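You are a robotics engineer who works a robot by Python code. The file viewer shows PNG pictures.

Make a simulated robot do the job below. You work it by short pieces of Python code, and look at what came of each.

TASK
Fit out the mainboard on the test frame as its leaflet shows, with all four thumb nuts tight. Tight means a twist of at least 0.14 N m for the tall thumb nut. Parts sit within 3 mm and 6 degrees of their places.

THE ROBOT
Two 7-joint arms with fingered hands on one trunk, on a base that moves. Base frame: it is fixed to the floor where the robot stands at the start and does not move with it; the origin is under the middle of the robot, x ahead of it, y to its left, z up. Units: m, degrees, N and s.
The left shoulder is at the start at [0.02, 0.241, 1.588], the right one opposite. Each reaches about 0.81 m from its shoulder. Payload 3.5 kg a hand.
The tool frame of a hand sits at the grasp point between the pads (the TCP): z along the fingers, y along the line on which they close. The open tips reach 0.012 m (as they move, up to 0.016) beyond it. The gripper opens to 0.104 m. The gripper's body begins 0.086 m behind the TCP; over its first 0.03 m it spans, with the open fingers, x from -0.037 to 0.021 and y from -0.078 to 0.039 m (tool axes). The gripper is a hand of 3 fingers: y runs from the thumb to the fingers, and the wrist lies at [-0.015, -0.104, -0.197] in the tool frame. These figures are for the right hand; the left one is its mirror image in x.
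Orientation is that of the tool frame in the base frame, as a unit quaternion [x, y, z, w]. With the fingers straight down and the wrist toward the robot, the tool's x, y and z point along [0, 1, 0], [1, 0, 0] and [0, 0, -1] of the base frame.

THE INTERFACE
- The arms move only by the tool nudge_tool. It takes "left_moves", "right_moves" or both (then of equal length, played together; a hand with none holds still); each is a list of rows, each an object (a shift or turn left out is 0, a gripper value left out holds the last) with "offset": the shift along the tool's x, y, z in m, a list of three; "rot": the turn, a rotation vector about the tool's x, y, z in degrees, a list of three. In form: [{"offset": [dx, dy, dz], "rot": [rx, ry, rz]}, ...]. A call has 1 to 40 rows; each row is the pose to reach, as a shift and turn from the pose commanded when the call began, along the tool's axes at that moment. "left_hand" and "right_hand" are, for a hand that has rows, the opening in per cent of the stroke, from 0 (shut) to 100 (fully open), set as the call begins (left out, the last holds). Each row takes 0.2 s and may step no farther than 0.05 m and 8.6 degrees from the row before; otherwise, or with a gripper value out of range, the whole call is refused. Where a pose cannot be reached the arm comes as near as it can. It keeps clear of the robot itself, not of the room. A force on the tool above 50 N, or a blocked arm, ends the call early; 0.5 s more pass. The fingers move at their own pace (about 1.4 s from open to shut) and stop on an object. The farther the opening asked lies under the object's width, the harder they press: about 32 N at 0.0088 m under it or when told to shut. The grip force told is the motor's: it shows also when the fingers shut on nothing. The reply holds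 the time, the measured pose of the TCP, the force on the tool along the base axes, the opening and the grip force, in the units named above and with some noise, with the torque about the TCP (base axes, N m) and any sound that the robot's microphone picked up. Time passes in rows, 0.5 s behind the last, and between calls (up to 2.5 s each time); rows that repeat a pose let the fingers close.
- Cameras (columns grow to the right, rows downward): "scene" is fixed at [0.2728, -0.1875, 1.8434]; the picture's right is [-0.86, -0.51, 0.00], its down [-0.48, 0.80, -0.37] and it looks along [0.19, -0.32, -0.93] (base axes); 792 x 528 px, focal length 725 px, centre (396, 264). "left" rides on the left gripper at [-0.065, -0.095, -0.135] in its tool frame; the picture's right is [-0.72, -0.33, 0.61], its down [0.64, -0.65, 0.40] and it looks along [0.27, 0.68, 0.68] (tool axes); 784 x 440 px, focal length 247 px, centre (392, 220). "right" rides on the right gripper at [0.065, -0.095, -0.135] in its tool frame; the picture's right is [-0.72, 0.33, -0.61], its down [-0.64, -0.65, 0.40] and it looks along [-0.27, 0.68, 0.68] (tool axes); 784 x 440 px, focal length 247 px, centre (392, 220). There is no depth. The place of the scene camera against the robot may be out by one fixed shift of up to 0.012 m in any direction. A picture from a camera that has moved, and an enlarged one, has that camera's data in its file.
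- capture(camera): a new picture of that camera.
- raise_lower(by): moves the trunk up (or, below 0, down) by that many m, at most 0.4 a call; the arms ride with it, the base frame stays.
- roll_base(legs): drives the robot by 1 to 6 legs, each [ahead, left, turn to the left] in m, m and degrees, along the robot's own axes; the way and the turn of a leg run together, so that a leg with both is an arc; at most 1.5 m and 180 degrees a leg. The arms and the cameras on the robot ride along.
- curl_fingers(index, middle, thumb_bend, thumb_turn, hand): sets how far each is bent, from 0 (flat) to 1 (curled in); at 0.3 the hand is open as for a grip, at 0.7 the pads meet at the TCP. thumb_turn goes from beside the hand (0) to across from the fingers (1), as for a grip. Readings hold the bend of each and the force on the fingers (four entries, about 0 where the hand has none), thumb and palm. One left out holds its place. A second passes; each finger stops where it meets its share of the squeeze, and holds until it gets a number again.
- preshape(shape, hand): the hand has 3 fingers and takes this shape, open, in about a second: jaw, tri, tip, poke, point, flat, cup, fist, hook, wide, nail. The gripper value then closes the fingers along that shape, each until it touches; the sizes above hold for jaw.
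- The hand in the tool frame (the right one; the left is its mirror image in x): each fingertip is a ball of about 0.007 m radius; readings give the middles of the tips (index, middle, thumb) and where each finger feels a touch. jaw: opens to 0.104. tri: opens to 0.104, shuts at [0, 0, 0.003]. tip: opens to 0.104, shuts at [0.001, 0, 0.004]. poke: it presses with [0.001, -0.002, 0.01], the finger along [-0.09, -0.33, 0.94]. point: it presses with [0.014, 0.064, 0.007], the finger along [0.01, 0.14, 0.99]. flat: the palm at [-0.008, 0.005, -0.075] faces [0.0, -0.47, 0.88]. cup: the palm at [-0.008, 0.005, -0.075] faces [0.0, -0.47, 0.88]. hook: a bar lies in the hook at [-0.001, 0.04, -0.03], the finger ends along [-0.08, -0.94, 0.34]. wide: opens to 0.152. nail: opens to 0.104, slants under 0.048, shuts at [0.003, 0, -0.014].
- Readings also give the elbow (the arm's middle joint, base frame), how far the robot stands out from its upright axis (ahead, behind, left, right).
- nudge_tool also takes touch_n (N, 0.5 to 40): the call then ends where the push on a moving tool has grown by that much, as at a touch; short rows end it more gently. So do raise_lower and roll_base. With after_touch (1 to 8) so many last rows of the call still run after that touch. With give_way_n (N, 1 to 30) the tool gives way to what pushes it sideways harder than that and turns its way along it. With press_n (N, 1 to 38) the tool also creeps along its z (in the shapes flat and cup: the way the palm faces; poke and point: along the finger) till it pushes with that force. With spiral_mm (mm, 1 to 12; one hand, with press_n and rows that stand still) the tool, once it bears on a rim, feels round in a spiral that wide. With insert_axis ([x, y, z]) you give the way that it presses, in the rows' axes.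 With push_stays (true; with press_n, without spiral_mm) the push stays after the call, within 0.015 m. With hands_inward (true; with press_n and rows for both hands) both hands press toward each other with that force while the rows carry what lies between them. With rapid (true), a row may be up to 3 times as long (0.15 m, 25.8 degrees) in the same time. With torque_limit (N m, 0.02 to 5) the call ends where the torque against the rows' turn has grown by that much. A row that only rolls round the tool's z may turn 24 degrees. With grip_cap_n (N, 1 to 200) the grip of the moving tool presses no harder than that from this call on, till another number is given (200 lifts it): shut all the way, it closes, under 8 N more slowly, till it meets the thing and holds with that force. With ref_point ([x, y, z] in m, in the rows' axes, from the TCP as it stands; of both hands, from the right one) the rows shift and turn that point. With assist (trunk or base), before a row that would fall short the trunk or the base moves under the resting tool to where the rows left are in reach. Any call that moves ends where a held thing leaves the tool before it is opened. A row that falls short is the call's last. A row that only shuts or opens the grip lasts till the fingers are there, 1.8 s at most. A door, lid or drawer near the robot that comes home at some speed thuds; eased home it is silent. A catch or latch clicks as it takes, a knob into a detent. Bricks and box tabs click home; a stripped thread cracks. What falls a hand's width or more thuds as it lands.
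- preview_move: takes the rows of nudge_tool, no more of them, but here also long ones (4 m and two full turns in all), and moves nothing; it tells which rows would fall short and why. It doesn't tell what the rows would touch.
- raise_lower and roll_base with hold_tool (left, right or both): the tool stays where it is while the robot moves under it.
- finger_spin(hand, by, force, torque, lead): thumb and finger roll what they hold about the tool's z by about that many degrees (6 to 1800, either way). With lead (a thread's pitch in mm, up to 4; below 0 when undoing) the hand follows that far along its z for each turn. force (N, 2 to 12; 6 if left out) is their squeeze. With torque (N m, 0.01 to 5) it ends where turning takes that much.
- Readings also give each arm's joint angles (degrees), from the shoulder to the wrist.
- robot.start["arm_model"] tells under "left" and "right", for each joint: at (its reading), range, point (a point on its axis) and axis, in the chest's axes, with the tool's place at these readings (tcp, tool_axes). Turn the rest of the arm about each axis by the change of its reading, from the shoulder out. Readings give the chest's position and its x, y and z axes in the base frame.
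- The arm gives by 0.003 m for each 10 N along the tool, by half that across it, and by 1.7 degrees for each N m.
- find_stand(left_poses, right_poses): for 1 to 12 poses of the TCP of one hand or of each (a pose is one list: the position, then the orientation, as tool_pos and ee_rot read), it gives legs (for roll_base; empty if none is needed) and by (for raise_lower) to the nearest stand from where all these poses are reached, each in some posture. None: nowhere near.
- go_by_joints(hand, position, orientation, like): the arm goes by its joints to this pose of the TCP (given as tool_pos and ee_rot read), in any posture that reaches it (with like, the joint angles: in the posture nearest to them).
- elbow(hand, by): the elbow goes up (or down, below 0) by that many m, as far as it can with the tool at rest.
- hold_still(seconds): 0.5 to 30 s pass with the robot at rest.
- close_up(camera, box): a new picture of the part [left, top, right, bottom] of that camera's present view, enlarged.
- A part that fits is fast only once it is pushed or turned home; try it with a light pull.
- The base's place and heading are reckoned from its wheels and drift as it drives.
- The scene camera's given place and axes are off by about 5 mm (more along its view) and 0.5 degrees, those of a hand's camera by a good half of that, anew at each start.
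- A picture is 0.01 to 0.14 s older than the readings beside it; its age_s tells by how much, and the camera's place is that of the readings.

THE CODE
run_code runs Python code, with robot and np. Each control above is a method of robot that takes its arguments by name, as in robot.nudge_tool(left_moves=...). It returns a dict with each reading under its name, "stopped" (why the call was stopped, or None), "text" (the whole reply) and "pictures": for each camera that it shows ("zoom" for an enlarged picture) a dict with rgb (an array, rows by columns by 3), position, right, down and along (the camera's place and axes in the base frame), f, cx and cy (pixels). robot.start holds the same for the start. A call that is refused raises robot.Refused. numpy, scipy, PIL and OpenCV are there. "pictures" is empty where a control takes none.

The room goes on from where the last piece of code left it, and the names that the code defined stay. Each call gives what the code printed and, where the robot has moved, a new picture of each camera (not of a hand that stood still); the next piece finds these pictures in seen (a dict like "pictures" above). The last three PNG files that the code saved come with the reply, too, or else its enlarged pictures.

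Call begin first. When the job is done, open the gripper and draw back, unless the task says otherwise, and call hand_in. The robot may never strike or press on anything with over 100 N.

Request:
begin()

```text
The code runs in /workdir/runs/start0.
time: 0.0
left_tool_pos: [0.2819, -0.033, 1.1096]
left_ee_rot: [0.707, 0.707, 0.0, 0.001]
left_ft_force: [0.5, 0.2, 0.1]
left_torque: [0.0, 0.0, -0.02]
left_opening: 0.1036
left_grasp_force: 0.1
left_shape: jaw
left_bend: [0.3, 0.3, 0.3, 0.97]
left_finger forces: [0.1, 0.1, 0.1, 0.0, 0.0, 0.0]
left_fingertips: [[-0.0056, 0.0581, 0.0032], [0.0115, 0.0588, 0.0041], [0.0005, -0.0583, 0.0028]]
left_joint angles: [2.7, 2.7, -62.1, 101.4, -29.0, -82.5, 61.9]
left_elbow: [0.0477, 0.2311, 1.2878]
right_tool_pos: [0.132, -0.5762, 1.1298]
right_ee_rot: [0.707, 0.707, -0.001, 0.0]
right_ft_force: [-0.5, -0.3, 0.3]
right_torque: [0.0, 0.0, -0.01]
right_opening: 0.1035
right_grasp_force: 0.0
right_shape: jaw
right_bend: [0.3, 0.3, 0.3, 0.97]
right_finger forces: [0.0, 0.1, 0.0, 0.1, 0.0, 0.0]
right_fingertips: [[0.006, 0.0581, 0.0022], [-0.0106, 0.0589, 0.0035], [0.0001, -0.0599, 0.0021]]
right_joint angles: [-39.8, 21.5, 55.9, 93.9, -106.0, 62.5, 123.1]
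right_elbow: [-0.1397, -0.3723, 1.3688]
trunk travel left (down, up): [-0.682, 0.072]
robot x, y, heading: [0.0024, 0.0014, 0.3]
stands out: [0.358, 0.24, 0.306, 0.642]
chest position: [0.0018, 0.0003, 1.5881]
chest axes: [[1.0, 0.0, -0.0012], [0.0, 1.0, 0.0], [0.0012, 0.0, 1.0]]
at 0 s; pictures: scene, right, left
```

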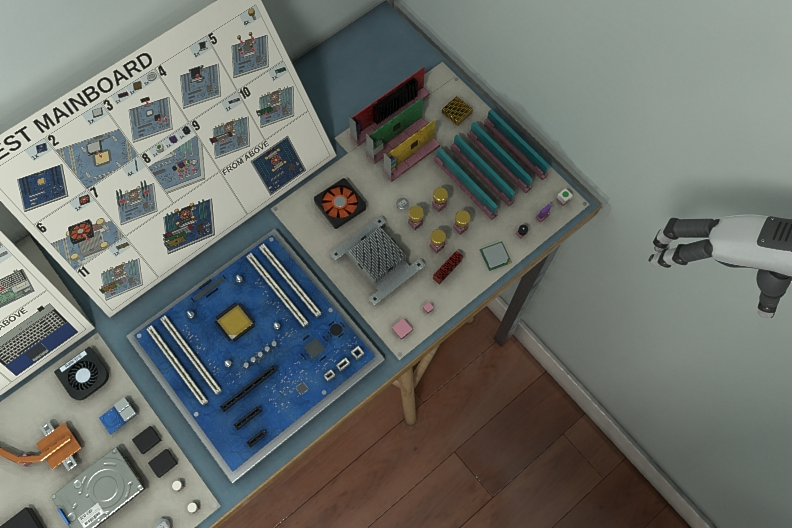

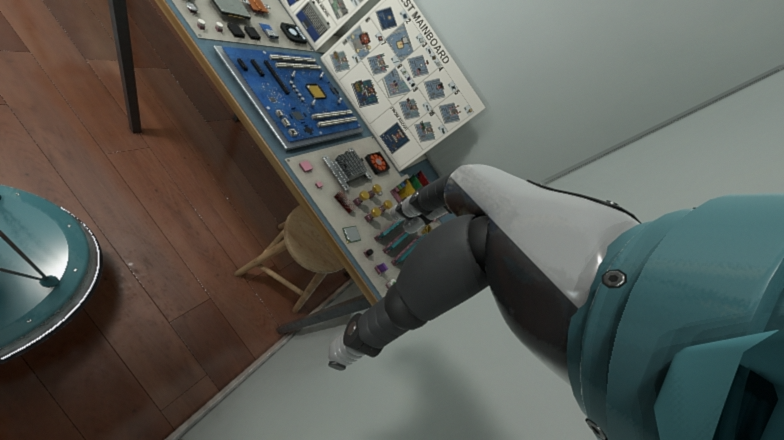

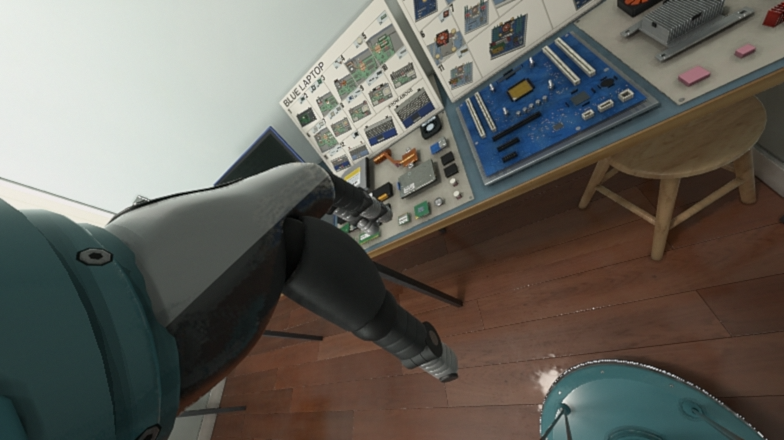

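```python
print(robot.start.keys())
print(robot.start['arm_model'])
for k,v in robot.start['pictures'].items():
    print(k,{a:b for a,b in v.items() if a!='rgb'})
r=robot.close_up(camera='scene',box=[0,0,340,320])
print(r['text'])
print({a:b for a,b in r['pictures']['zoom'].items() if a!='rgb'}, r['pictures']['zoom']['rgb'].shape)
```

```text
dict_keys(['stopped', 'text', 'time', 'left_tool_pos', 'left_ee_rot', 'left_ft_force', 'left_torque', 'left_opening', 'left_grasp_force', 'left_shape', 'left_bend', 'left_finger forces', 'left_fingertips', 'left_joint angles', 'left_elbow', 'right_tool_pos', 'right_ee_rot', 'right_ft_force', 'right_torque', 'right_opening', 'right_grasp_force', 'right_shape', 'right_bend', 'right_finger forces', 'right_fingertips', 'right_joint angles', 'right_elbow', 'trunk travel left (down, up)', 'robot x, y, heading', 'stands out', 'chest position', 'chest axes', 'pictures', 'arm_model'])
{'left': {'at': [2.71, 2.71, -62.11, 101.35, -28.99, -82.5, 61.93], 'range': [[-66.0, 170.0], [-23.0, 147.0], [-147.0, 147.0], [2.0, 144.0], [-164.0, 164.0], [-115.0, 115.0], [-172.0, 172.0]], 'point': [[0.02, 0.1735, 0.0], [0.02, 0.2405, 0.0], [0.0243, 0.2448, -0.0903], [0.0477, 0.2294, -0.3015], [0.0919, 0.1478, -0.3139], [0.1772, -0.0178, -0.2804], [0.2103, -0.0178, -0.3243]], 'axis': [[0.0, -1.0, 0.0], [0.9989, 0.0, 0.0473], [-0.0472, -0.0473, 0.9978], [-0.8818, -0.4673, -0.0638], [-0.4508, 0.8749, -0.1772], [-0.7041, -0.4705, -0.5319], [-0.6028, 0.0001, 0.7979]], 'slides': [False, False, False, False, False, False, False], 'tcp': [0.2819, -0.033, -0.4775], 'tool_axes': [[0.0001, 1.0, -0.0001], [1.0, -0.0001, 0.0013], [0.0013, -0.0001, -1.0]]}, 'right': {'at': [-39.78, 21.51, 55.87, 93.94, -105.97, 62.51, 123.11], 'range': [[-66.0, 170.0], [-23.0, 147.0],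 [-147.0, 147.0], [2.0, 144.0], [-164.0, 164.0], [-115.0, 115.0], [-172.0, 172.0]], 'point': [[0.02, -0.1735, 0.0], [0.02, -0.2405, 0.0], [-0.0339, -0.2737, -0.0647], [-0.1416, -0.3732, -0.2193], [-0.0982, -0.4515, -0.2468], [0.0277, -0.5921, -0.2612], [0.0608, -0.5922, -0.3051]], 'axis': [[0.0, -1.0, 0.0], [-0.7685, 0.0, 0.6398], [-0.5953, -0.3667, -0.715], [-0.5046, -0.5219, 0.6878], [0.6648, -0.7431, -0.0762], [0.6684, 0.5462, 0.5049], [0.6028, -0.0001, -0.7979]], 'slides': [False, False, False, False, False, False, False], 'tcp': [0.1324, -0.5771, -0.4583], 'tool_axes': [[0.0, 1.0, 0.0], [1.0, 0.0, 0.0012], [0.0012, 0.0, -1.0]]}}
scene {'position': array([ 0.2728, -0.1875,  1.8434]), 'right': array([-0.8589, -0.5122,  0.    ]), 'down': array([-0.4761,  0.7983, -0.3688]), 'along': array([ 0.1889, -0.3167, -0.9295]), 'f': 725.3, 'cx': 396.0, 'cy': 264.0, 'age_s': 0.11}
right {'position': array([ 0.0361, -0.5121,  1.2664]), 'right': array([ 0.3267, -0.7181,  0.6144]), 'down': array([-0.6524, -0.6417, -0.4032]), 'along': array([ 0.6839, -0.2691, -0.6783]), 'f': 247.0, 'cx': 392.0, 'cy': 220.0, 'age_s': 0.035}
left {'position': array([ 0.1869, -0.0967,  1.2466]), 'right': array([-0.3261, -0.7196, -0.6132]), 'down': array([-0.6512,  0.6411, -0.4061]), 'along': array([ 0.6853,  0.2668, -0.6777]), 'f': 247.0, 'cx': 392.0, 'cy': 220.0, 'age_s': 0.031}
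1.65 times; it has an f, cx and cy of its own
{'position': array([ 0.2728, -0.1875,  1.8434]), 'right': array([-0.8589, -0.5122,  0.    ]), 'down': array([-0.4761,  0.7983, -0.3688]), 'along': array([ 0.1889, -0.3167, -0.9295]), 'f': 1196.8, 'cx': 653.4, 'cy': 435.6, 'age_s': 0.11} (528, 792, 3)
at 0 s; pictures: 002_zoom.png
```

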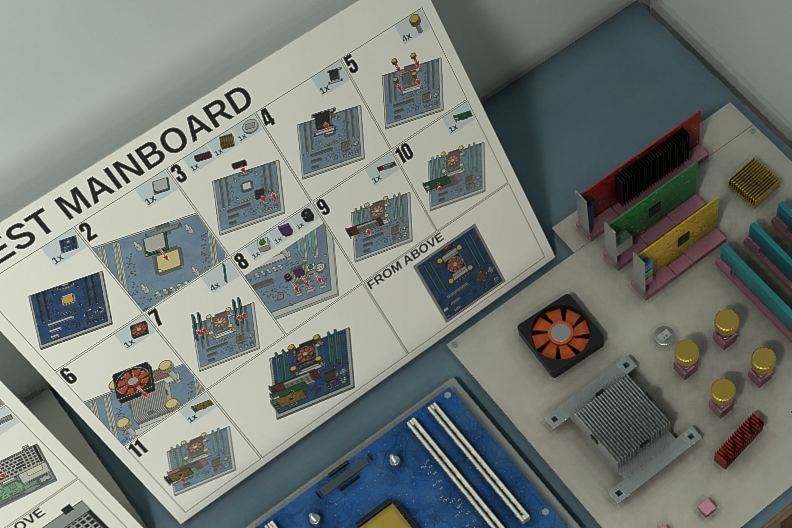

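```python
from PIL import Image
import cv2
from scipy.spatial.transform import Rotation as Rot
def zoom(cam,box,name=None):
    r=robot.close_up(camera=cam,box=[int(b) for b in box])
    p=r['pictures']['zoom']
    if name: Image.fromarray(p['rgb']).save(name)
    return p
def zc(cam,cx,cy,w=132,name=None):
    W,H=(792,528) if cam=='scene' else (784,440)
    h=w*H/W
    x0=min(max(cx-w/2,0),W-w); y0=min(max(cy-h/2,0),H-h)
    return zoom(cam,[round(x0),round(y0),round(x0+w),round(y0+h)],name)
zc('scene',70,160,132,'a.png');zc('scene',150,110,132,'b.png');zc('scene',225,55,132,'c.png')
```

```text
at 0 s; pictures: a.png, b.png, c.png
```

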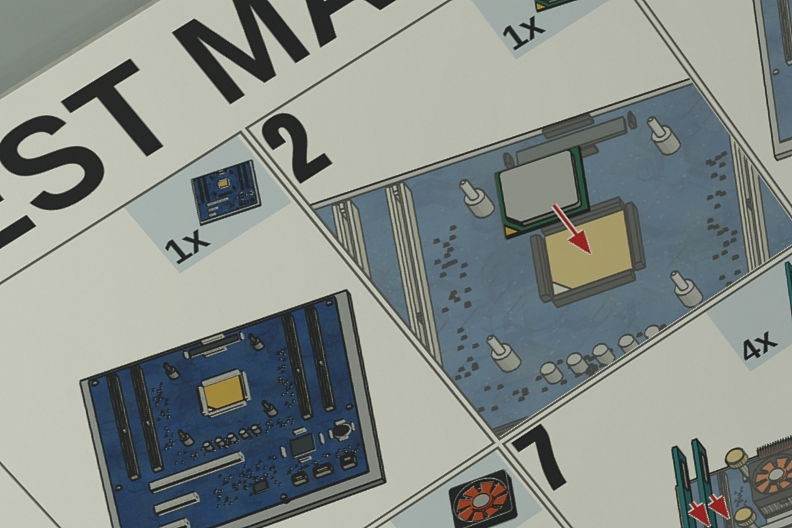

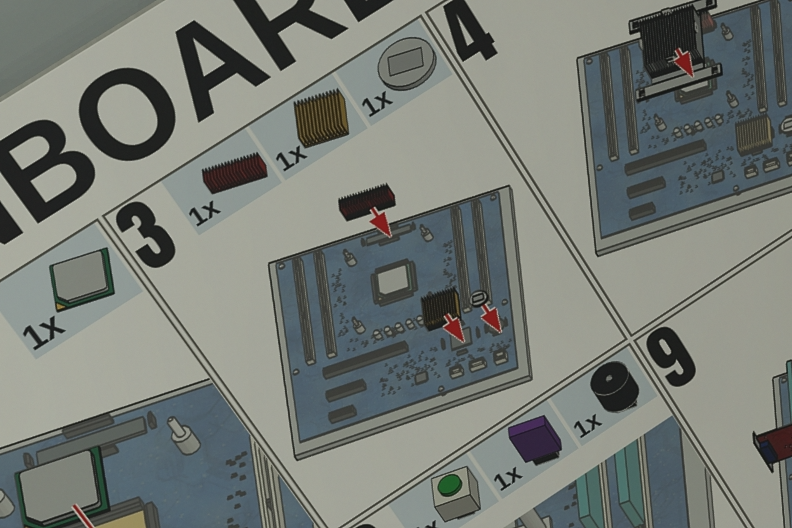

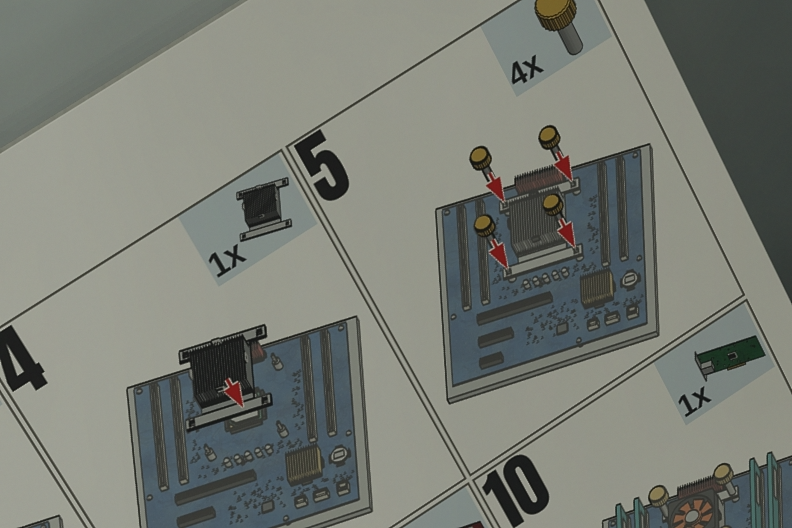

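```python
zc('scene',95,255,132,'a.png');zc('scene',160,178,132,'b.png');zc('scene',250,120,132,'c.png')
```

```text
at 0 s; pictures: a.png, b.png, c.png
```

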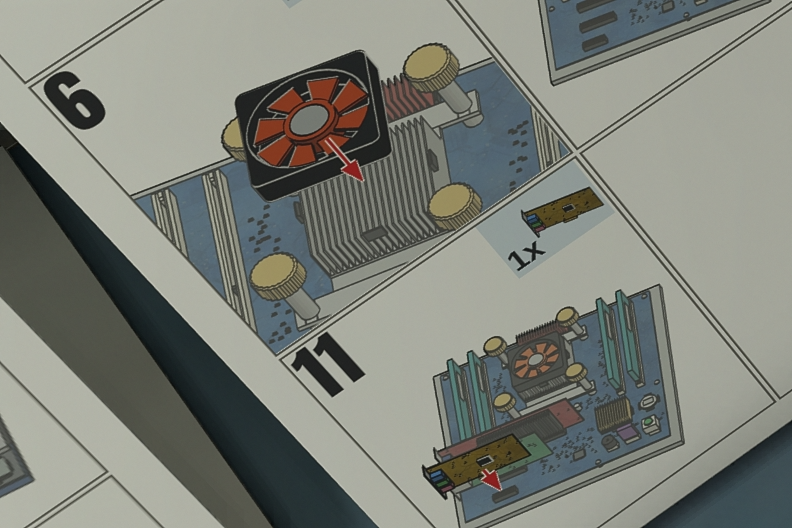

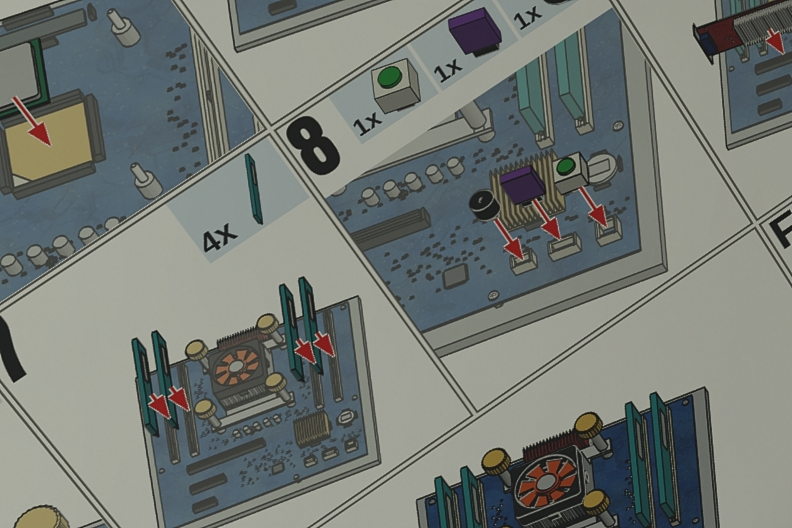

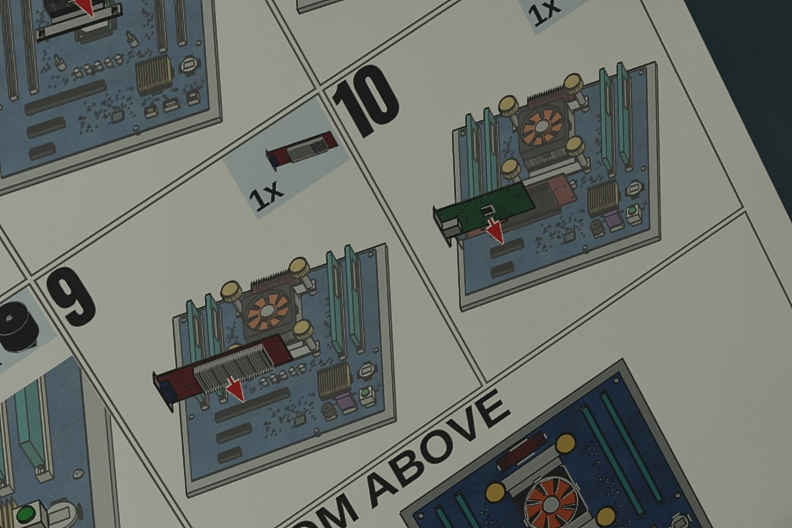

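```python
zc('scene',190,228,100,'a.png');zc('scene',277,167,100,'b.png');zc('scene',178,160,80,'c.png')
```

```text
at 0 s; pictures: a.png, b.png, c.png
```

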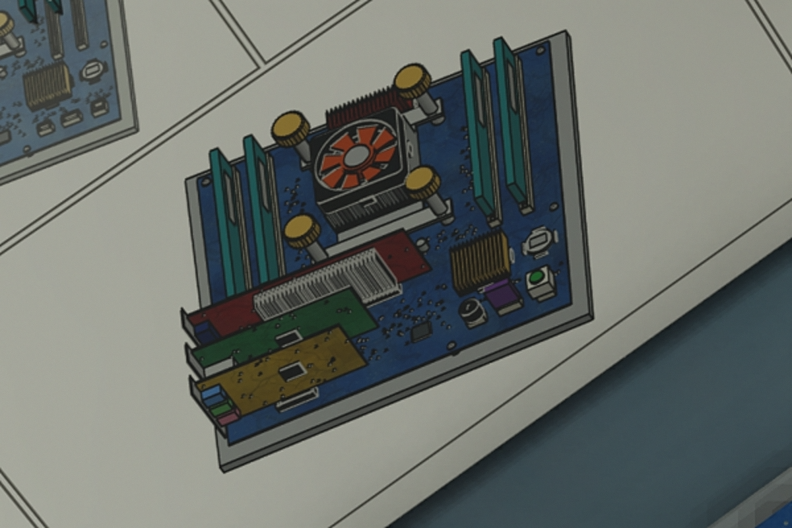

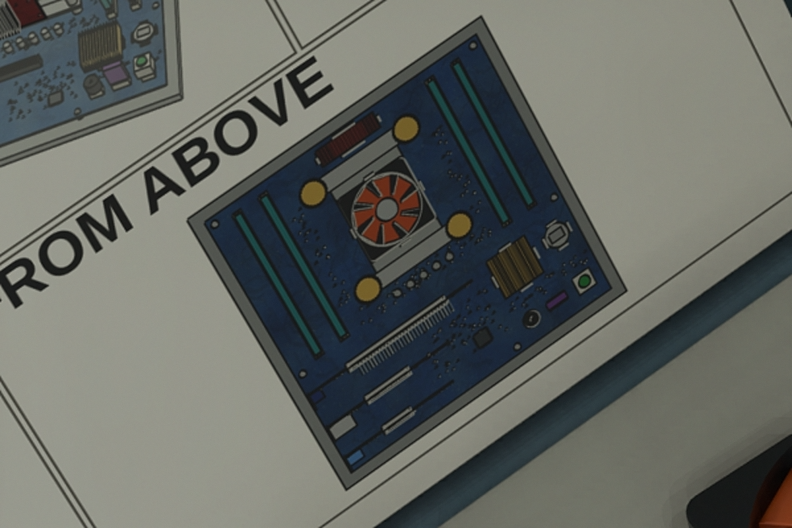

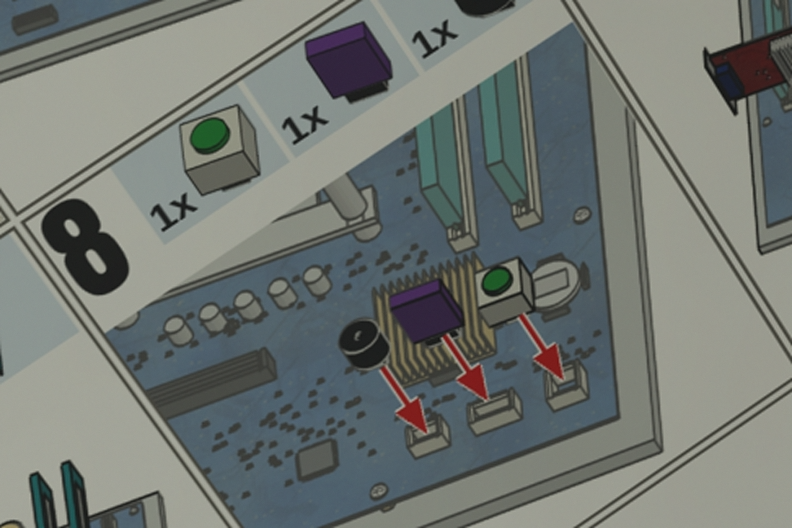

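```python
zoom('scene',[110,225,400,490],'a.png');zoom('scene',[265,55,610,370],'b.png');zc('scene',400,130,180,'c.png')
```

```text
at 0 s; pictures: a.png, b.png, c.png
```

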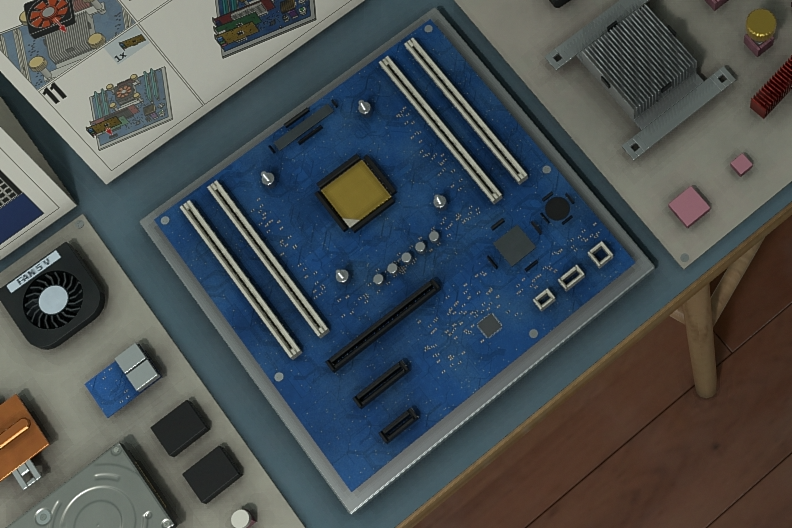

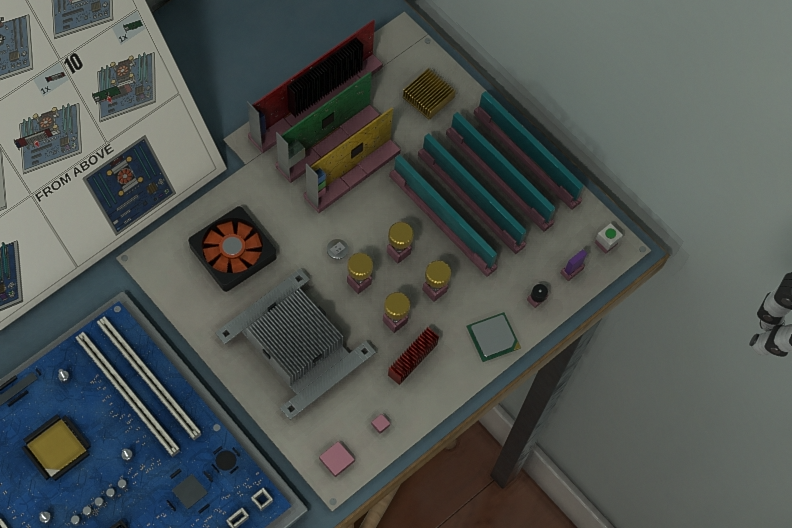

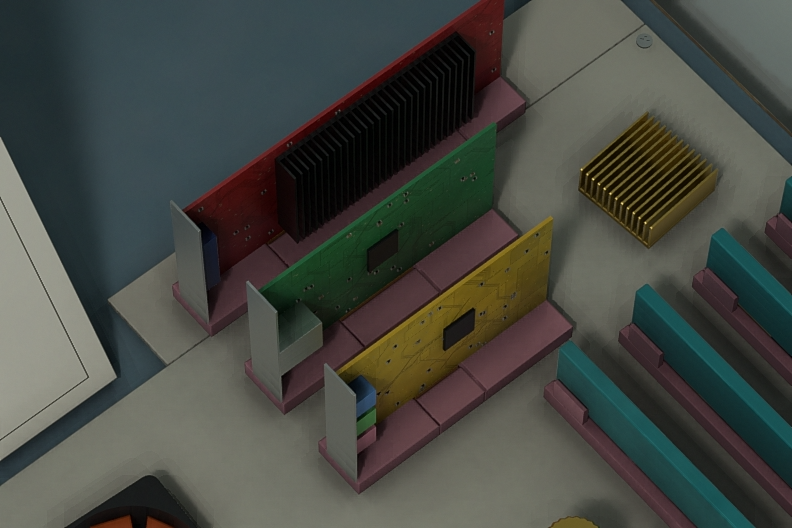

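```python
zc('scene',520,230,132,'a.png');zc('scene',430,225,132,'b.png');zc('scene',385,285,160,'c.png')
```

```text
at 0 s; pictures: a.png, b.png, c.png
```

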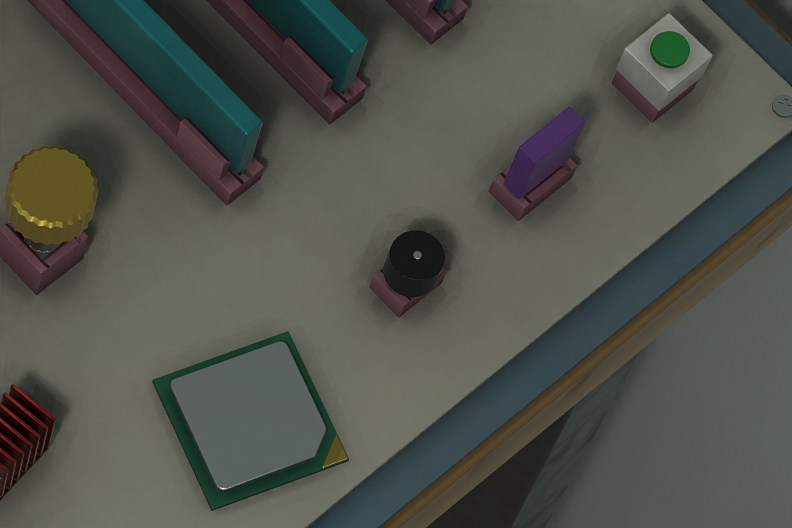

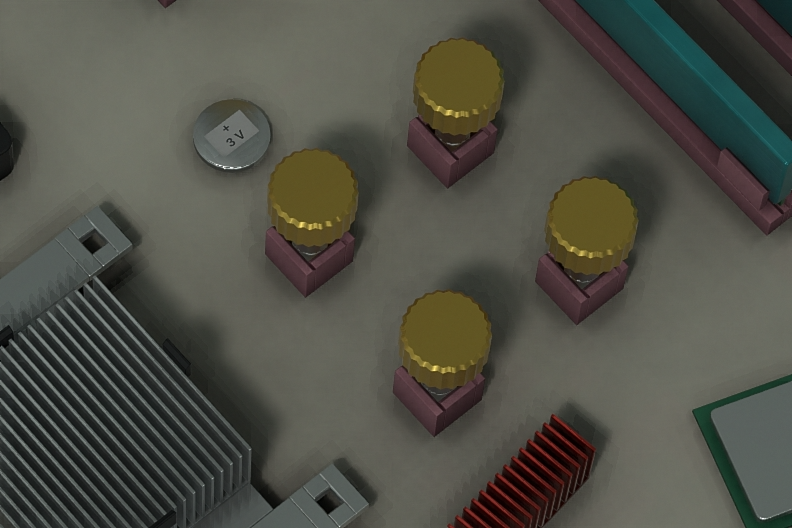

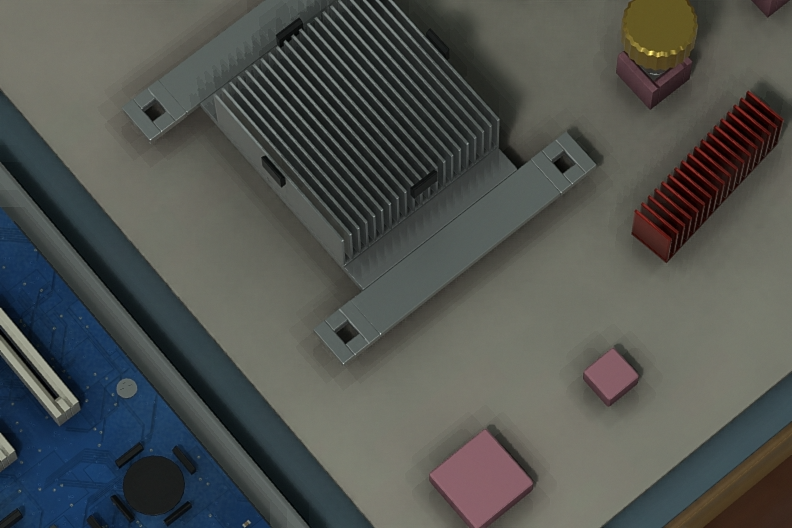

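```python
zc('scene',230,315,132,'a.png');zc('scene',320,355,132,'b.png');zc('scene',235,405,160,'c.png')
```

```text
at 0 s; pictures: a.png, b.png, c.png
```

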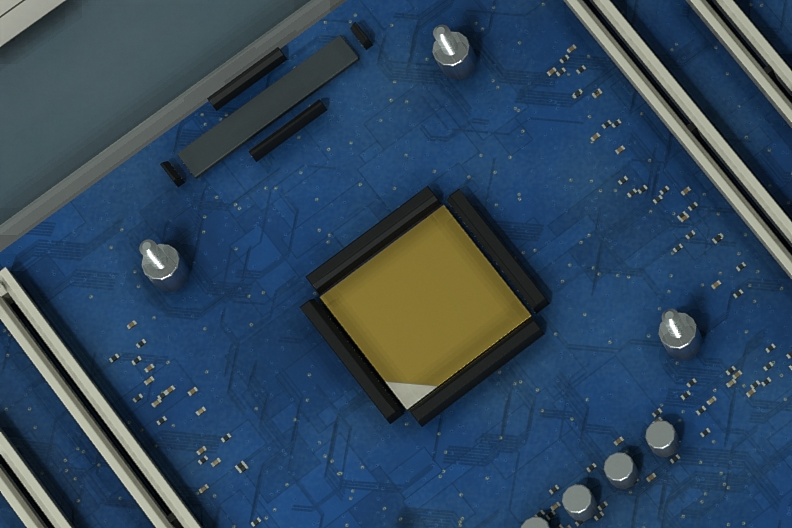

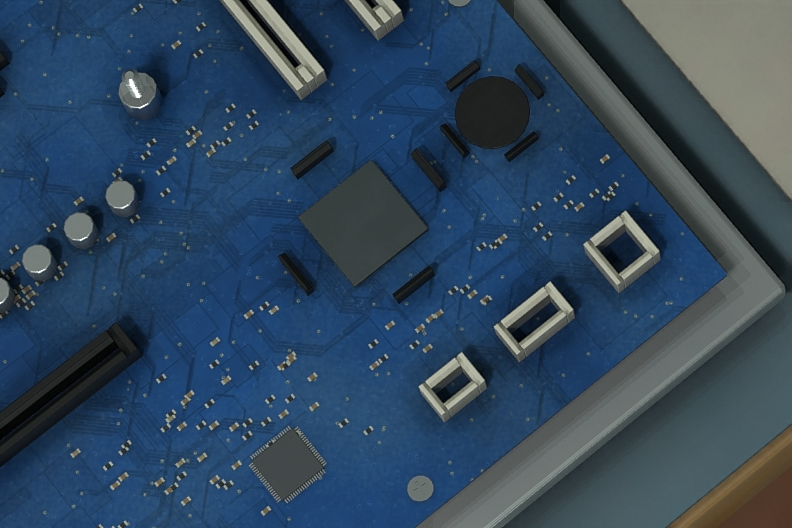

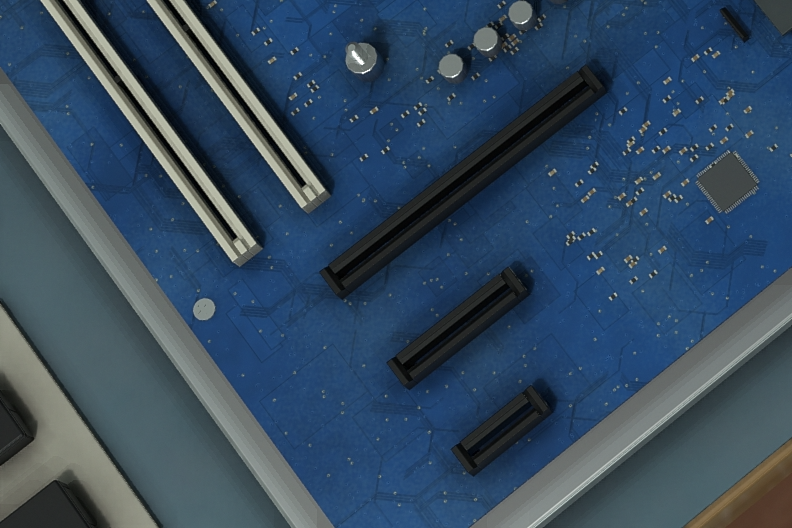

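```python
def ray(p,u,v):
    d=np.array(p['along'])+np.array(p['right'])*(u-p['cx'])/p['f']+np.array(p['down'])*(v-p['cy'])/p['f']
    return np.array(p['position']),d/np.linalg.norm(d)
def onz(p,u,v,z):
    o,d=ray(p,u,v); return o+d*(z-o[2])/d[2]
def proj(p,X):
    X=np.asarray(X,float)-np.array(p['position'])
    M=np.array([p['right'],p['down'],p['along']]).T
    c=np.linalg.solve(M,X.T).T
    return np.stack([p['cx']+p['f']*c[...,0]/c[...,2],p['cy']+p['f']*c[...,1]/c[...,2]],-1)
def tri(obs):
    A=np.zeros((3,3));b=np.zeros(3)
    for p,u,v in obs:
        o,d=ray(p,u,v);M=np.eye(3)-np.outer(d,d);A+=M;b+=M@o
    X=np.linalg.solve(A,b)
    res=[np.linalg.norm((np.eye(3)-np.outer(ray(p,u,v)[1],ray(p,u,v)[1]))@(X-ray(p,u,v)[0])) for p,u,v in obs]
    return X,np.round(np.array(res)*1000,2)
np.set_printoptions(precision=4,suppress=True,linewidth=160)
pl=zoom('left',[440,10,720,200],'a.png'); pr=zoom('right',[200,30,450,290],'b.png'); ps=zoom('scene',[110,225,400,490],'c.png')
```

```text
at 0 s; pictures: a.png, b.png, c.png
```

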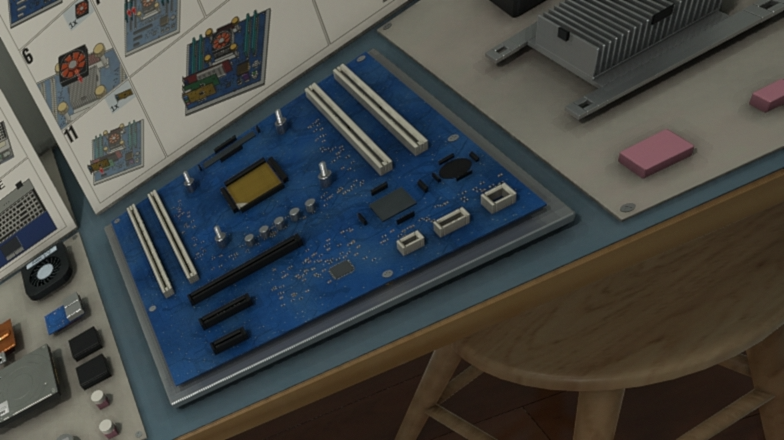

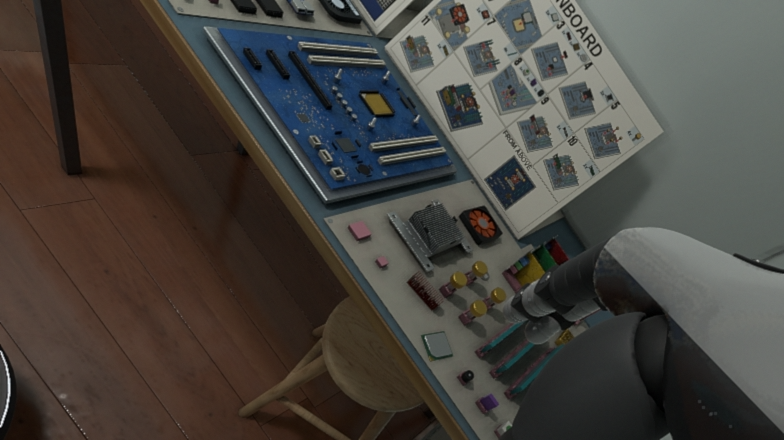

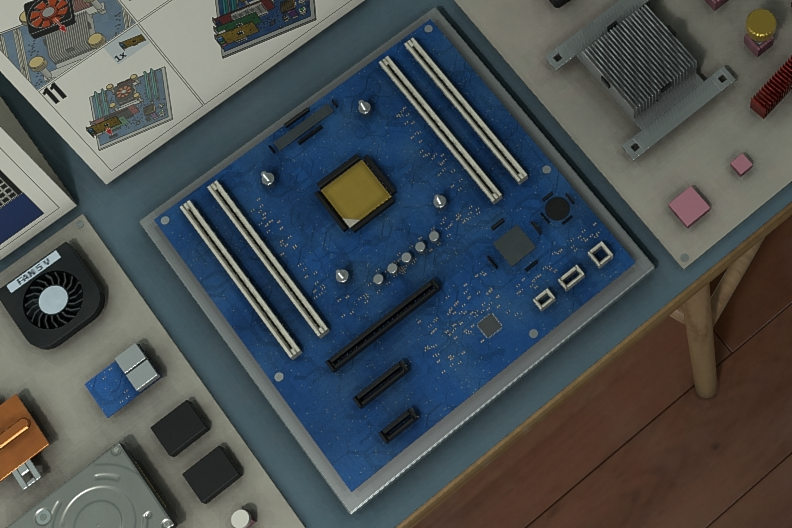

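```python
pts={'scrFront':[(pl,387,274),(ps,533,333)],
'scrRight':[(pl,454,138),(ps,546,170)],
'scrLeft':[(pl,152,309),(ps,278,377)],
'scrBR':[(pl,361,59),(ps,429,29)],
'trayscrew':[(pl,628,208),(ps,684,258),(pr,330,220)],
'gold':[(pl,253,185),(ps,356,193),(pr,376,104)],
'cornerFR':[(pl,545,208),(ps,636,264),(pr,331,189)],
'cornerFL':[(pl,178,384),(ps,360,491),(pr,218,28)]}
for k,o in pts.items(): print(k,*tri(o))
```

```text
scrFront [ 0.4672 -0.3112  0.8374] [3.01 3.01]
scrRight [ 0.5242 -0.4171  0.8372] [2.75 2.75]
scrLeft [ 0.6006 -0.1946  0.8395] [3.05 3.05]
scrBR [ 0.6618 -0.4652  0.8369] [3.8 3.8]
trayscrew [ 0.4054 -0.4137  0.8245] [3.2 3.6 2. ]
gold [ 0.6298 -0.3288  0.8428] [2.95 4.09 1.44]
cornerFR [ 0.4313 -0.3889  0.8401] [3.98 4.17 2.51]
cornerFL [ 0.5086 -0.1616  0.8435] [4.61 4.01 2.25]
at 0 s; pictures: none, as the robot has not moved
```

```python
def rect(p,c,ang,w,h,z,res=0.001,grid=None,name=None,gain=1.0):
    # top-down view: image up = heading ang (deg), centre c, size w x h (m)
    a=np.radians(ang);U=np.array([np.cos(a),np.sin(a),0]);V=np.array([-np.sin(a),np.cos(a),0])
    W,H=int(round(w/res)),int(round(h/res))
    jj,ii=np.meshgrid(np.arange(W)+.5,np.arange(H)+.5)
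    X=np.array([c[0],c[1],z])+(-(jj-W/2)*res)[...,None]*V+(-(ii-H/2)*res)[...,None]*U
    uv=proj(p,X.reshape(-1,3)).reshape(H,W,2).astype(np.float32)-0.5
    im=cv2.remap(p['rgb'],uv[...,0],uv[...,1],cv2.INTER_CUBIC)
    im=np.clip(im.astype(float)*gain,0,255).astype(np.uint8)
    if grid:
        cu,cvv=np.dot([c[0],c[1],0],U),np.dot([c[0],c[1],0],V)
        for g in np.arange(np.ceil((cu-h/2)/grid),np.floor((cu+h/2)/grid)+1)*grid:
            y=int(H/2-(g-cu)/res); cv2.line(im,(0,y),(W,y),(255,255,0),1); cv2.putText(im,'%.3f'%g,(2,y-2),0,0.35,(255,255,255),1)
        for g in np.arange(np.ceil((cvv-w/2)/grid),np.floor((cvv+w/2)/grid)+1)*grid:
            x=int(W/2-(g-cvv)/res); cv2.line(im,(x,0),(x,H),(255,255,0),1); cv2.putText(im,'%.3f'%g,(x+2,10),0,0.35,(255,255,255),1)
    if name: Image.fromarray(im).save(name)
    return im
S0=robot.capture(camera='scene')['pictures']['scene']
a=np.radians(-18.8);U=np.array([np.cos(a),np.sin(a),0]);V=np.array([-np.sin(a),np.cos(a),0])
c=0.62*U-0.28*V
rect(S0,c,-18.8,1.0,0.7,0.826,0.001,0.1,'a.png',1.3)
for nm,(u,v) in {'wallbase1':(487,300),'wallbase2':(690,520),'leg':(500,343),'stoolleg':(410,424)}.items():
    X=onz(S0,u,v,0.0);print(nm,X,X@U,X@V)
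for nm,(u,v) in {'leafTL':(0,135),'leafBL':(110,317),'leafBR':(336,156),'tableFR':(603,206),'tableBR':(388,0)}.items():
    X=onz(S0,u,v,0.822);print(nm,X,X@U,X@V)
print(tri([(pr,664,131),(S0,262,0)]))
```

```text
wallbase1 [ 0.3846 -0.8514  0.    ] 0.6384942538304743 -0.6819973402432715
wallbase2 [-0.2966 -0.6094  0.    ] -0.08434042658163163 -0.6725051190869951
leg [ 0.2992 -0.7639  0.    ] 0.5294106879470158 -0.6267118222237553
stoolleg [ 0.3955 -0.4619  0.    ] 0.5232781619876257 -0.30981531107171306
leafTL [ 1.1507 -0.3992  0.822 ] 1.2179347754740746 -0.007047882242575115
leafBL [ 0.7991 -0.2477  0.822 ] 0.8362584287231087 0.0229996046621556
leafBR [ 0.6592 -0.6467  0.822 ] 0.8324265571264929 -0.3997699807971618
tableFR [ 0.2522 -0.7853  0.822 ] 0.4918022312321623 -0.6620943581808449
tableBR [ 0.7502 -0.9602  0.822 ] 1.0195718022356355 -0.6672208254513354
(array([ 0.7651, -0.6743,  1.0928]), array([2.45, 2.45]))
at 0 s; pictures: a.png
```

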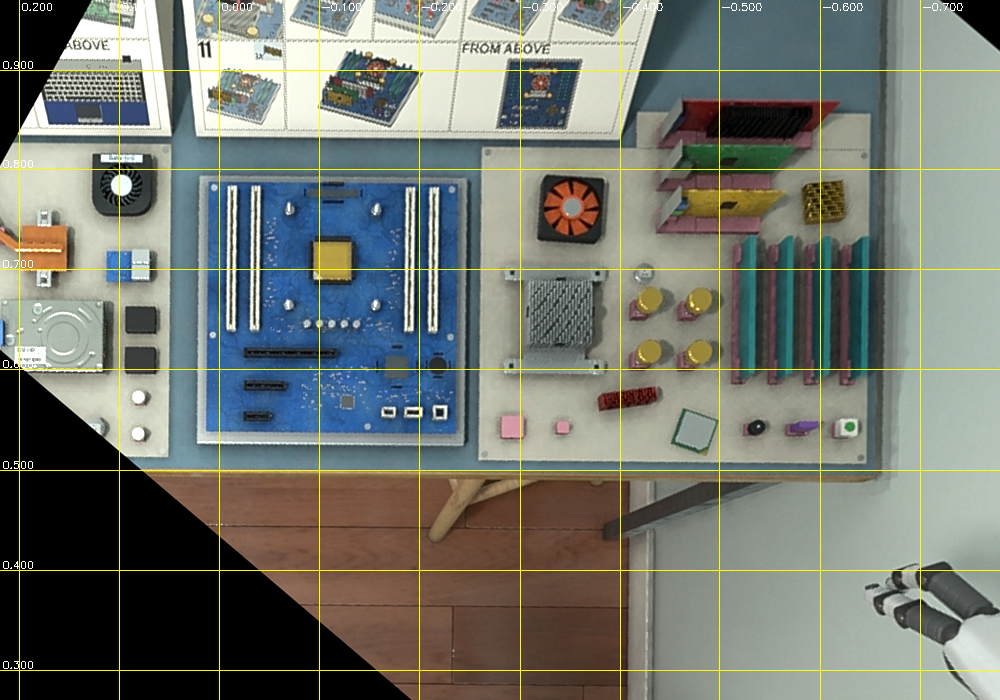

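```python
HEAD=-19.0
def setframe(h):
    global HEAD,U,V
    HEAD=h;a=np.radians(h);U=np.array([np.cos(a),np.sin(a),0]);V=np.array([-np.sin(a),np.cos(a),0])
setframe(-19.0)
Z=np.array([0,0,1.])
def W(u,v,z): return u*U+v*V+z*Z
def T(X): X=np.asarray(X); return np.stack([X@U,X@V,X[...,2]],-1)
def Rdown(h):
    # tool z down, tool y at heading h (deg) relative to table's U
    a=np.radians(HEAD+h);y=np.array([np.cos(a),np.sin(a),0]);z=-Z;x=np.cross(y,z)
    return np.array([x,y,z]).T
def pose7(u,v,z,h): return list(map(float,W(u,v,z)))+list(map(float,Rot.from_matrix(Rdown(h)).as_quat()))
P=[(0.54,-0.47,0.83,-16),(0.71,-0.113,0.845,-90),(0.775,-0.113,0.85,0),(0.765,-0.60,0.835,-90),(0.66,-0.625,0.86,-90),(0.71,-0.012,0.87,-90),(0.54,-0.62,0.85,-90),(0.71,-0.012,0.95,-90),(0.76,-0.155,0.9,-45)]
r=robot.find_stand(left_poses=[pose7(*p) for p in P]);print(r['text'])
r=robot.find_stand(left_poses=[pose7(*p) for p in P+[(0.84,-0.5,0.88,0),(0.55,-0.06,0.88,0)]]);print(r['text'])
r=robot.raise_lower(by=-0.15);print(r['text'])
```

```text
legs: [[0.075, -0.3, 0.0], [0.0, 0.0, -60.0]]
by: -0.6
legs: [[0.225, -0.3, 0.0], [0.0, 0.0, -90.0]]
by: -0.3
time: 2.4
left_tool_pos: [0.2801, -0.0327, 0.9618]
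left_ee_rot: [0.707, 0.707, 0.0, 0.001]
left_ft_force: [0.2, 0.4, -0.7]
left_torque: [0.0, -0.02, 0.03]
left_opening: 0.1036
left_grasp_force: 0.0
left_shape: jaw
left_bend: [0.3, 0.3, 0.3, 0.97]
left_finger forces: [0.0, 0.1, 0.0, 0.0, 0.1, 0.1]
left_fingertips: [[-0.0056, 0.0581, 0.0032], [0.0115, 0.0588, 0.0041], [0.0005, -0.0583, 0.0028]]
left_joint angles: [2.7, 2.7, -62.4, 101.8, -29.7, -82.6, 62.1]
left_elbow: [0.0472, 0.2278, 1.1383]
right_tool_pos: [0.1323, -0.5774, 0.9808]
right_ee_rot: [0.707, 0.707, -0.001, 0.0]
right_ft_force: [-0.5, 0.3, -0.3]
right_torque: [0.0, 0.0, 0.01]
right_opening: 0.1035
right_grasp_force: 0.0
right_shape: jaw
right_bend: [0.3, 0.3, 0.3, 0.97]
right_finger forces: [0.0, 0.1, 0.0, 0.0, 0.1, 0.0]
right_fingertips: [[0.006, 0.0581, 0.0022], [-0.0106, 0.0589, 0.0035], [0.0001, -0.0599, 0.0021]]
right_joint angles: [-45.8, 25.4, 51.5, 93.9, -99.7, 55.0, 124.4]
right_elbow: [-0.1544, -0.3877, 1.2476]
trunk travel left (down, up): [-0.532, 0.222]
robot x, y, heading: [0.0024, 0.0014, 0.3]
stands out: [0.358, 0.24, 0.306, 0.645]
chest position: [0.0047, -0.0004, 1.4401]
chest axes: [[0.9999, 0.0, -0.0149], [0.0, 1.0, 0.0], [0.0149, 0.0, 0.9999]]
at 2 s; pictures: scene, right, left
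```

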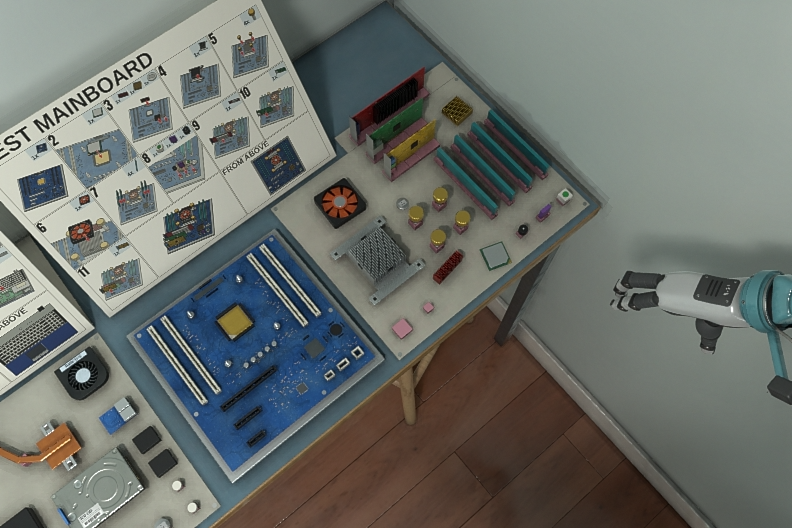

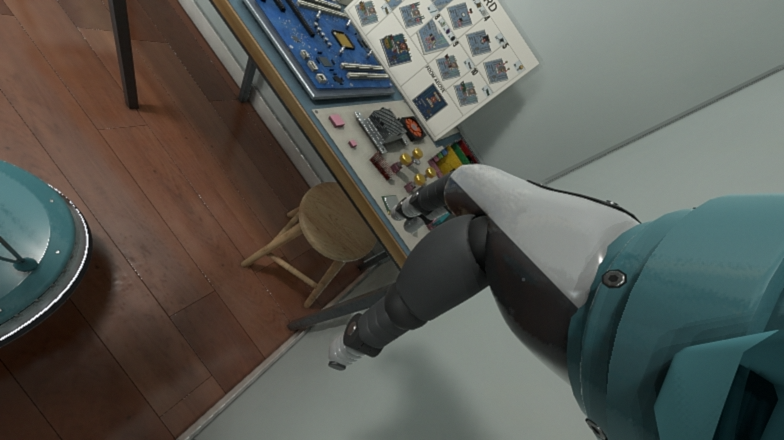

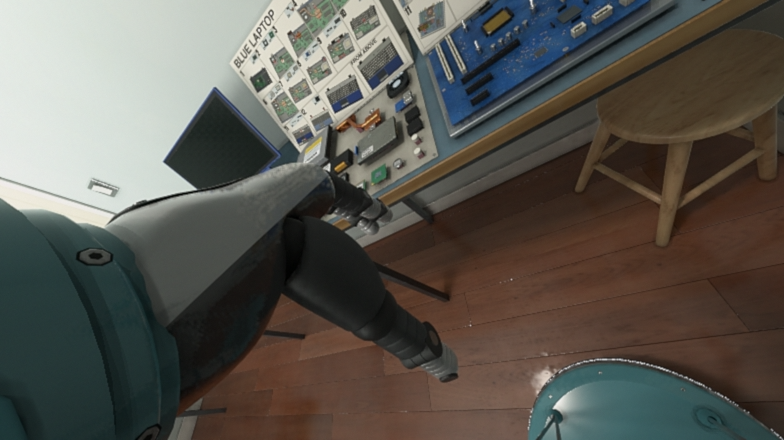

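```python
import json,time
LAST={'r':r}
def upd(r):
    if 'left_tool_pos' in r: LAST['r']=r
    return r
def cur(hand):
    r=LAST['r'];return np.array(r[hand+'_tool_pos']),Rot.from_quat(r[hand+'_ee_rot']).as_matrix()
def hd(R):
    y=R[:,1];return (np.degrees(np.arctan2(y[1],y[0]))-HEAD+180)%360-180
def brief(r,hand='left'):
    p=np.array(r[hand+'_tool_pos']);R=Rot.from_quat(r[hand+'_ee_rot']).as_matrix()
    txt=r['text'].split('\n')
    known=('time','left_','right_','trunk travel','robot x','stands out','chest','at ')
    extra=[t for t in txt if not t.startswith(known)]
    print(hand[0].upper(),'t%.0f'%r['time'],'uvz',T(p),'hd %.2f'%hd(R),'zax',np.round(np.degrees(T(R[:,2])[:2]),2),'F',np.round(T(np.array(r[hand+'_ft_force'])),1),'Tq',np.round(T(np.array(r[hand+'_torque'])),2),'op',r[hand+'_opening'],'gf',r[hand+'_grasp_force'],'| stop:',r['stopped'],extra if extra else '')
def rows_to(hand,p1,R1,step=0.03,astep=6.0,p0=None,R0=None,start=None):
    if p0 is None: p0,R0=cur(hand)
    ps,Rs=(p0,R0) if start is None else start
    d=np.asarray(p1)-ps;rv=Rot.from_matrix(Rs.T@R1).as_rotvec()
    n=max(1,int(np.ceil(np.linalg.norm(d)/step-1e-9)),int(np.ceil(np.degrees(np.linalg.norm(rv))/astep-1e-9)))
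    rows=[]
    for i in range(1,n+1):
        t=i/n;p=ps+d*t;R=Rs@Rot.from_rotvec(rv*t).as_matrix()
        rows.append({'offset':[float(x) for x in R0.T@(p-p0)],'rot':[float(x) for x in Rot.from_matrix(R0.T@R).as_rotvec(degrees=True)]})
    return rows
def goto(hand,p1,R1=None,step=0.03,astep=6.0,grip=None,hold=0,quiet=False,**kw):
    p0,R0=cur(hand)
    if R1 is None: R1=R0
    rows=rows_to(hand,p1,R1,step,astep)
    rows+= [rows[-1]]*hold
    assert len(rows)<=40,len(rows)
    a={hand+'_moves':rows}
    if grip is not None: a[hand+'_hand']=float(grip)
    r=upd(robot.nudge_tool(**a,**kw))
    if not quiet or r['stopped']: brief(r,hand)
    return r
def still(s=0.5): return upd(robot.hold_still(seconds=s))
ps_=[];qs_=[]
for i in range(6):
    r=still();ps_.append(r['left_tool_pos']);qs_.append(r['left_ee_rot'])
print(np.array(ps_),np.array(qs_))
L=robot.capture(camera='left')['pictures']['left'];Rr=robot.capture(camera='right')['pictures']['right']
for p,uv in [(L,(530,420)),(L,(545,385)),(L,(600,358)),(L,(680,368)),(L,(745,410)),(Rr,(90,240)),(Rr,(70,200)),(Rr,(0,160)),(Rr,(60,300)),(Rr,(0,340))]:
    print(uv,onz(p,*uv,0.15),onz(p,*uv,0.25))
for uv in [(580,192),(662,245),(765,180)]:
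    X=onz(L,*uv,0.0);print('stool foot',X,T(X))
for uv in [(243,266),(306,306)]:
    X=onz(Rr,*uv,0.0);print('stool foot',X,T(X))
```

```text
[[ 0.28   -0.0327  0.9615]
 [ 0.28   -0.0327  0.9615]
 [ 0.28   -0.0327  0.9614]
 [ 0.28   -0.0327  0.9614]
 [ 0.28   -0.0327  0.9614]
 [ 0.28   -0.0327  0.9614]] [[0.707 0.707 0.    0.001]
 [0.707 0.707 0.    0.001]
 [0.707 0.707 0.    0.001]
 [0.707 0.707 0.    0.001]
 [0.707 0.707 0.    0.001]
 [0.707 0.707 0.    0.001]]
(530, 420) [0.1684 0.1718 0.15  ] [0.1704 0.1433 0.25  ]
(545, 385) [0.2198 0.0801 0.15  ] [0.2163 0.0613 0.25  ]
(600, 358) [ 0.2167 -0.0848  0.15  ] [ 0.2135 -0.0861  0.25  ]
(680, 368) [ 0.1362 -0.2063  0.15  ] [ 0.1416 -0.1948  0.25  ]
(745, 410) [ 0.0426 -0.2337  0.15  ] [ 0.0579 -0.2193  0.25  ]
(90, 240) [ 0.1912 -0.1426  0.15  ] [ 0.1752 -0.1809  0.25  ]
(70, 200) [ 0.246  -0.0304  0.15  ] [ 0.2242 -0.0803  0.25  ]
(0, 160) [0.2398 0.1271 0.15  ] [0.2188 0.0609 0.25  ]
(60, 300) [ 0.0578 -0.2219  0.15  ] [ 0.0556 -0.2519  0.25  ]
(0, 340) [-0.0411 -0.2185  0.15  ] [-0.033  -0.2488  0.25  ]
stool foot [ 0.6949 -0.45    0.    ] [ 0.8036 -0.1993  0.    ]
stool foot [ 0.3928 -0.4564  0.    ] [ 0.52   -0.3037  0.    ]
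stool foot [ 0.398  -0.7558  0.    ] [ 0.6224 -0.585   0.    ]
stool foot [ 0.4005 -0.4665  0.    ] [ 0.5306 -0.3107  0.    ]
stool foot [ 0.4079 -0.7727  0.    ] [ 0.6373 -0.5978  0.    ]
at 6 s; pictures: scene
```

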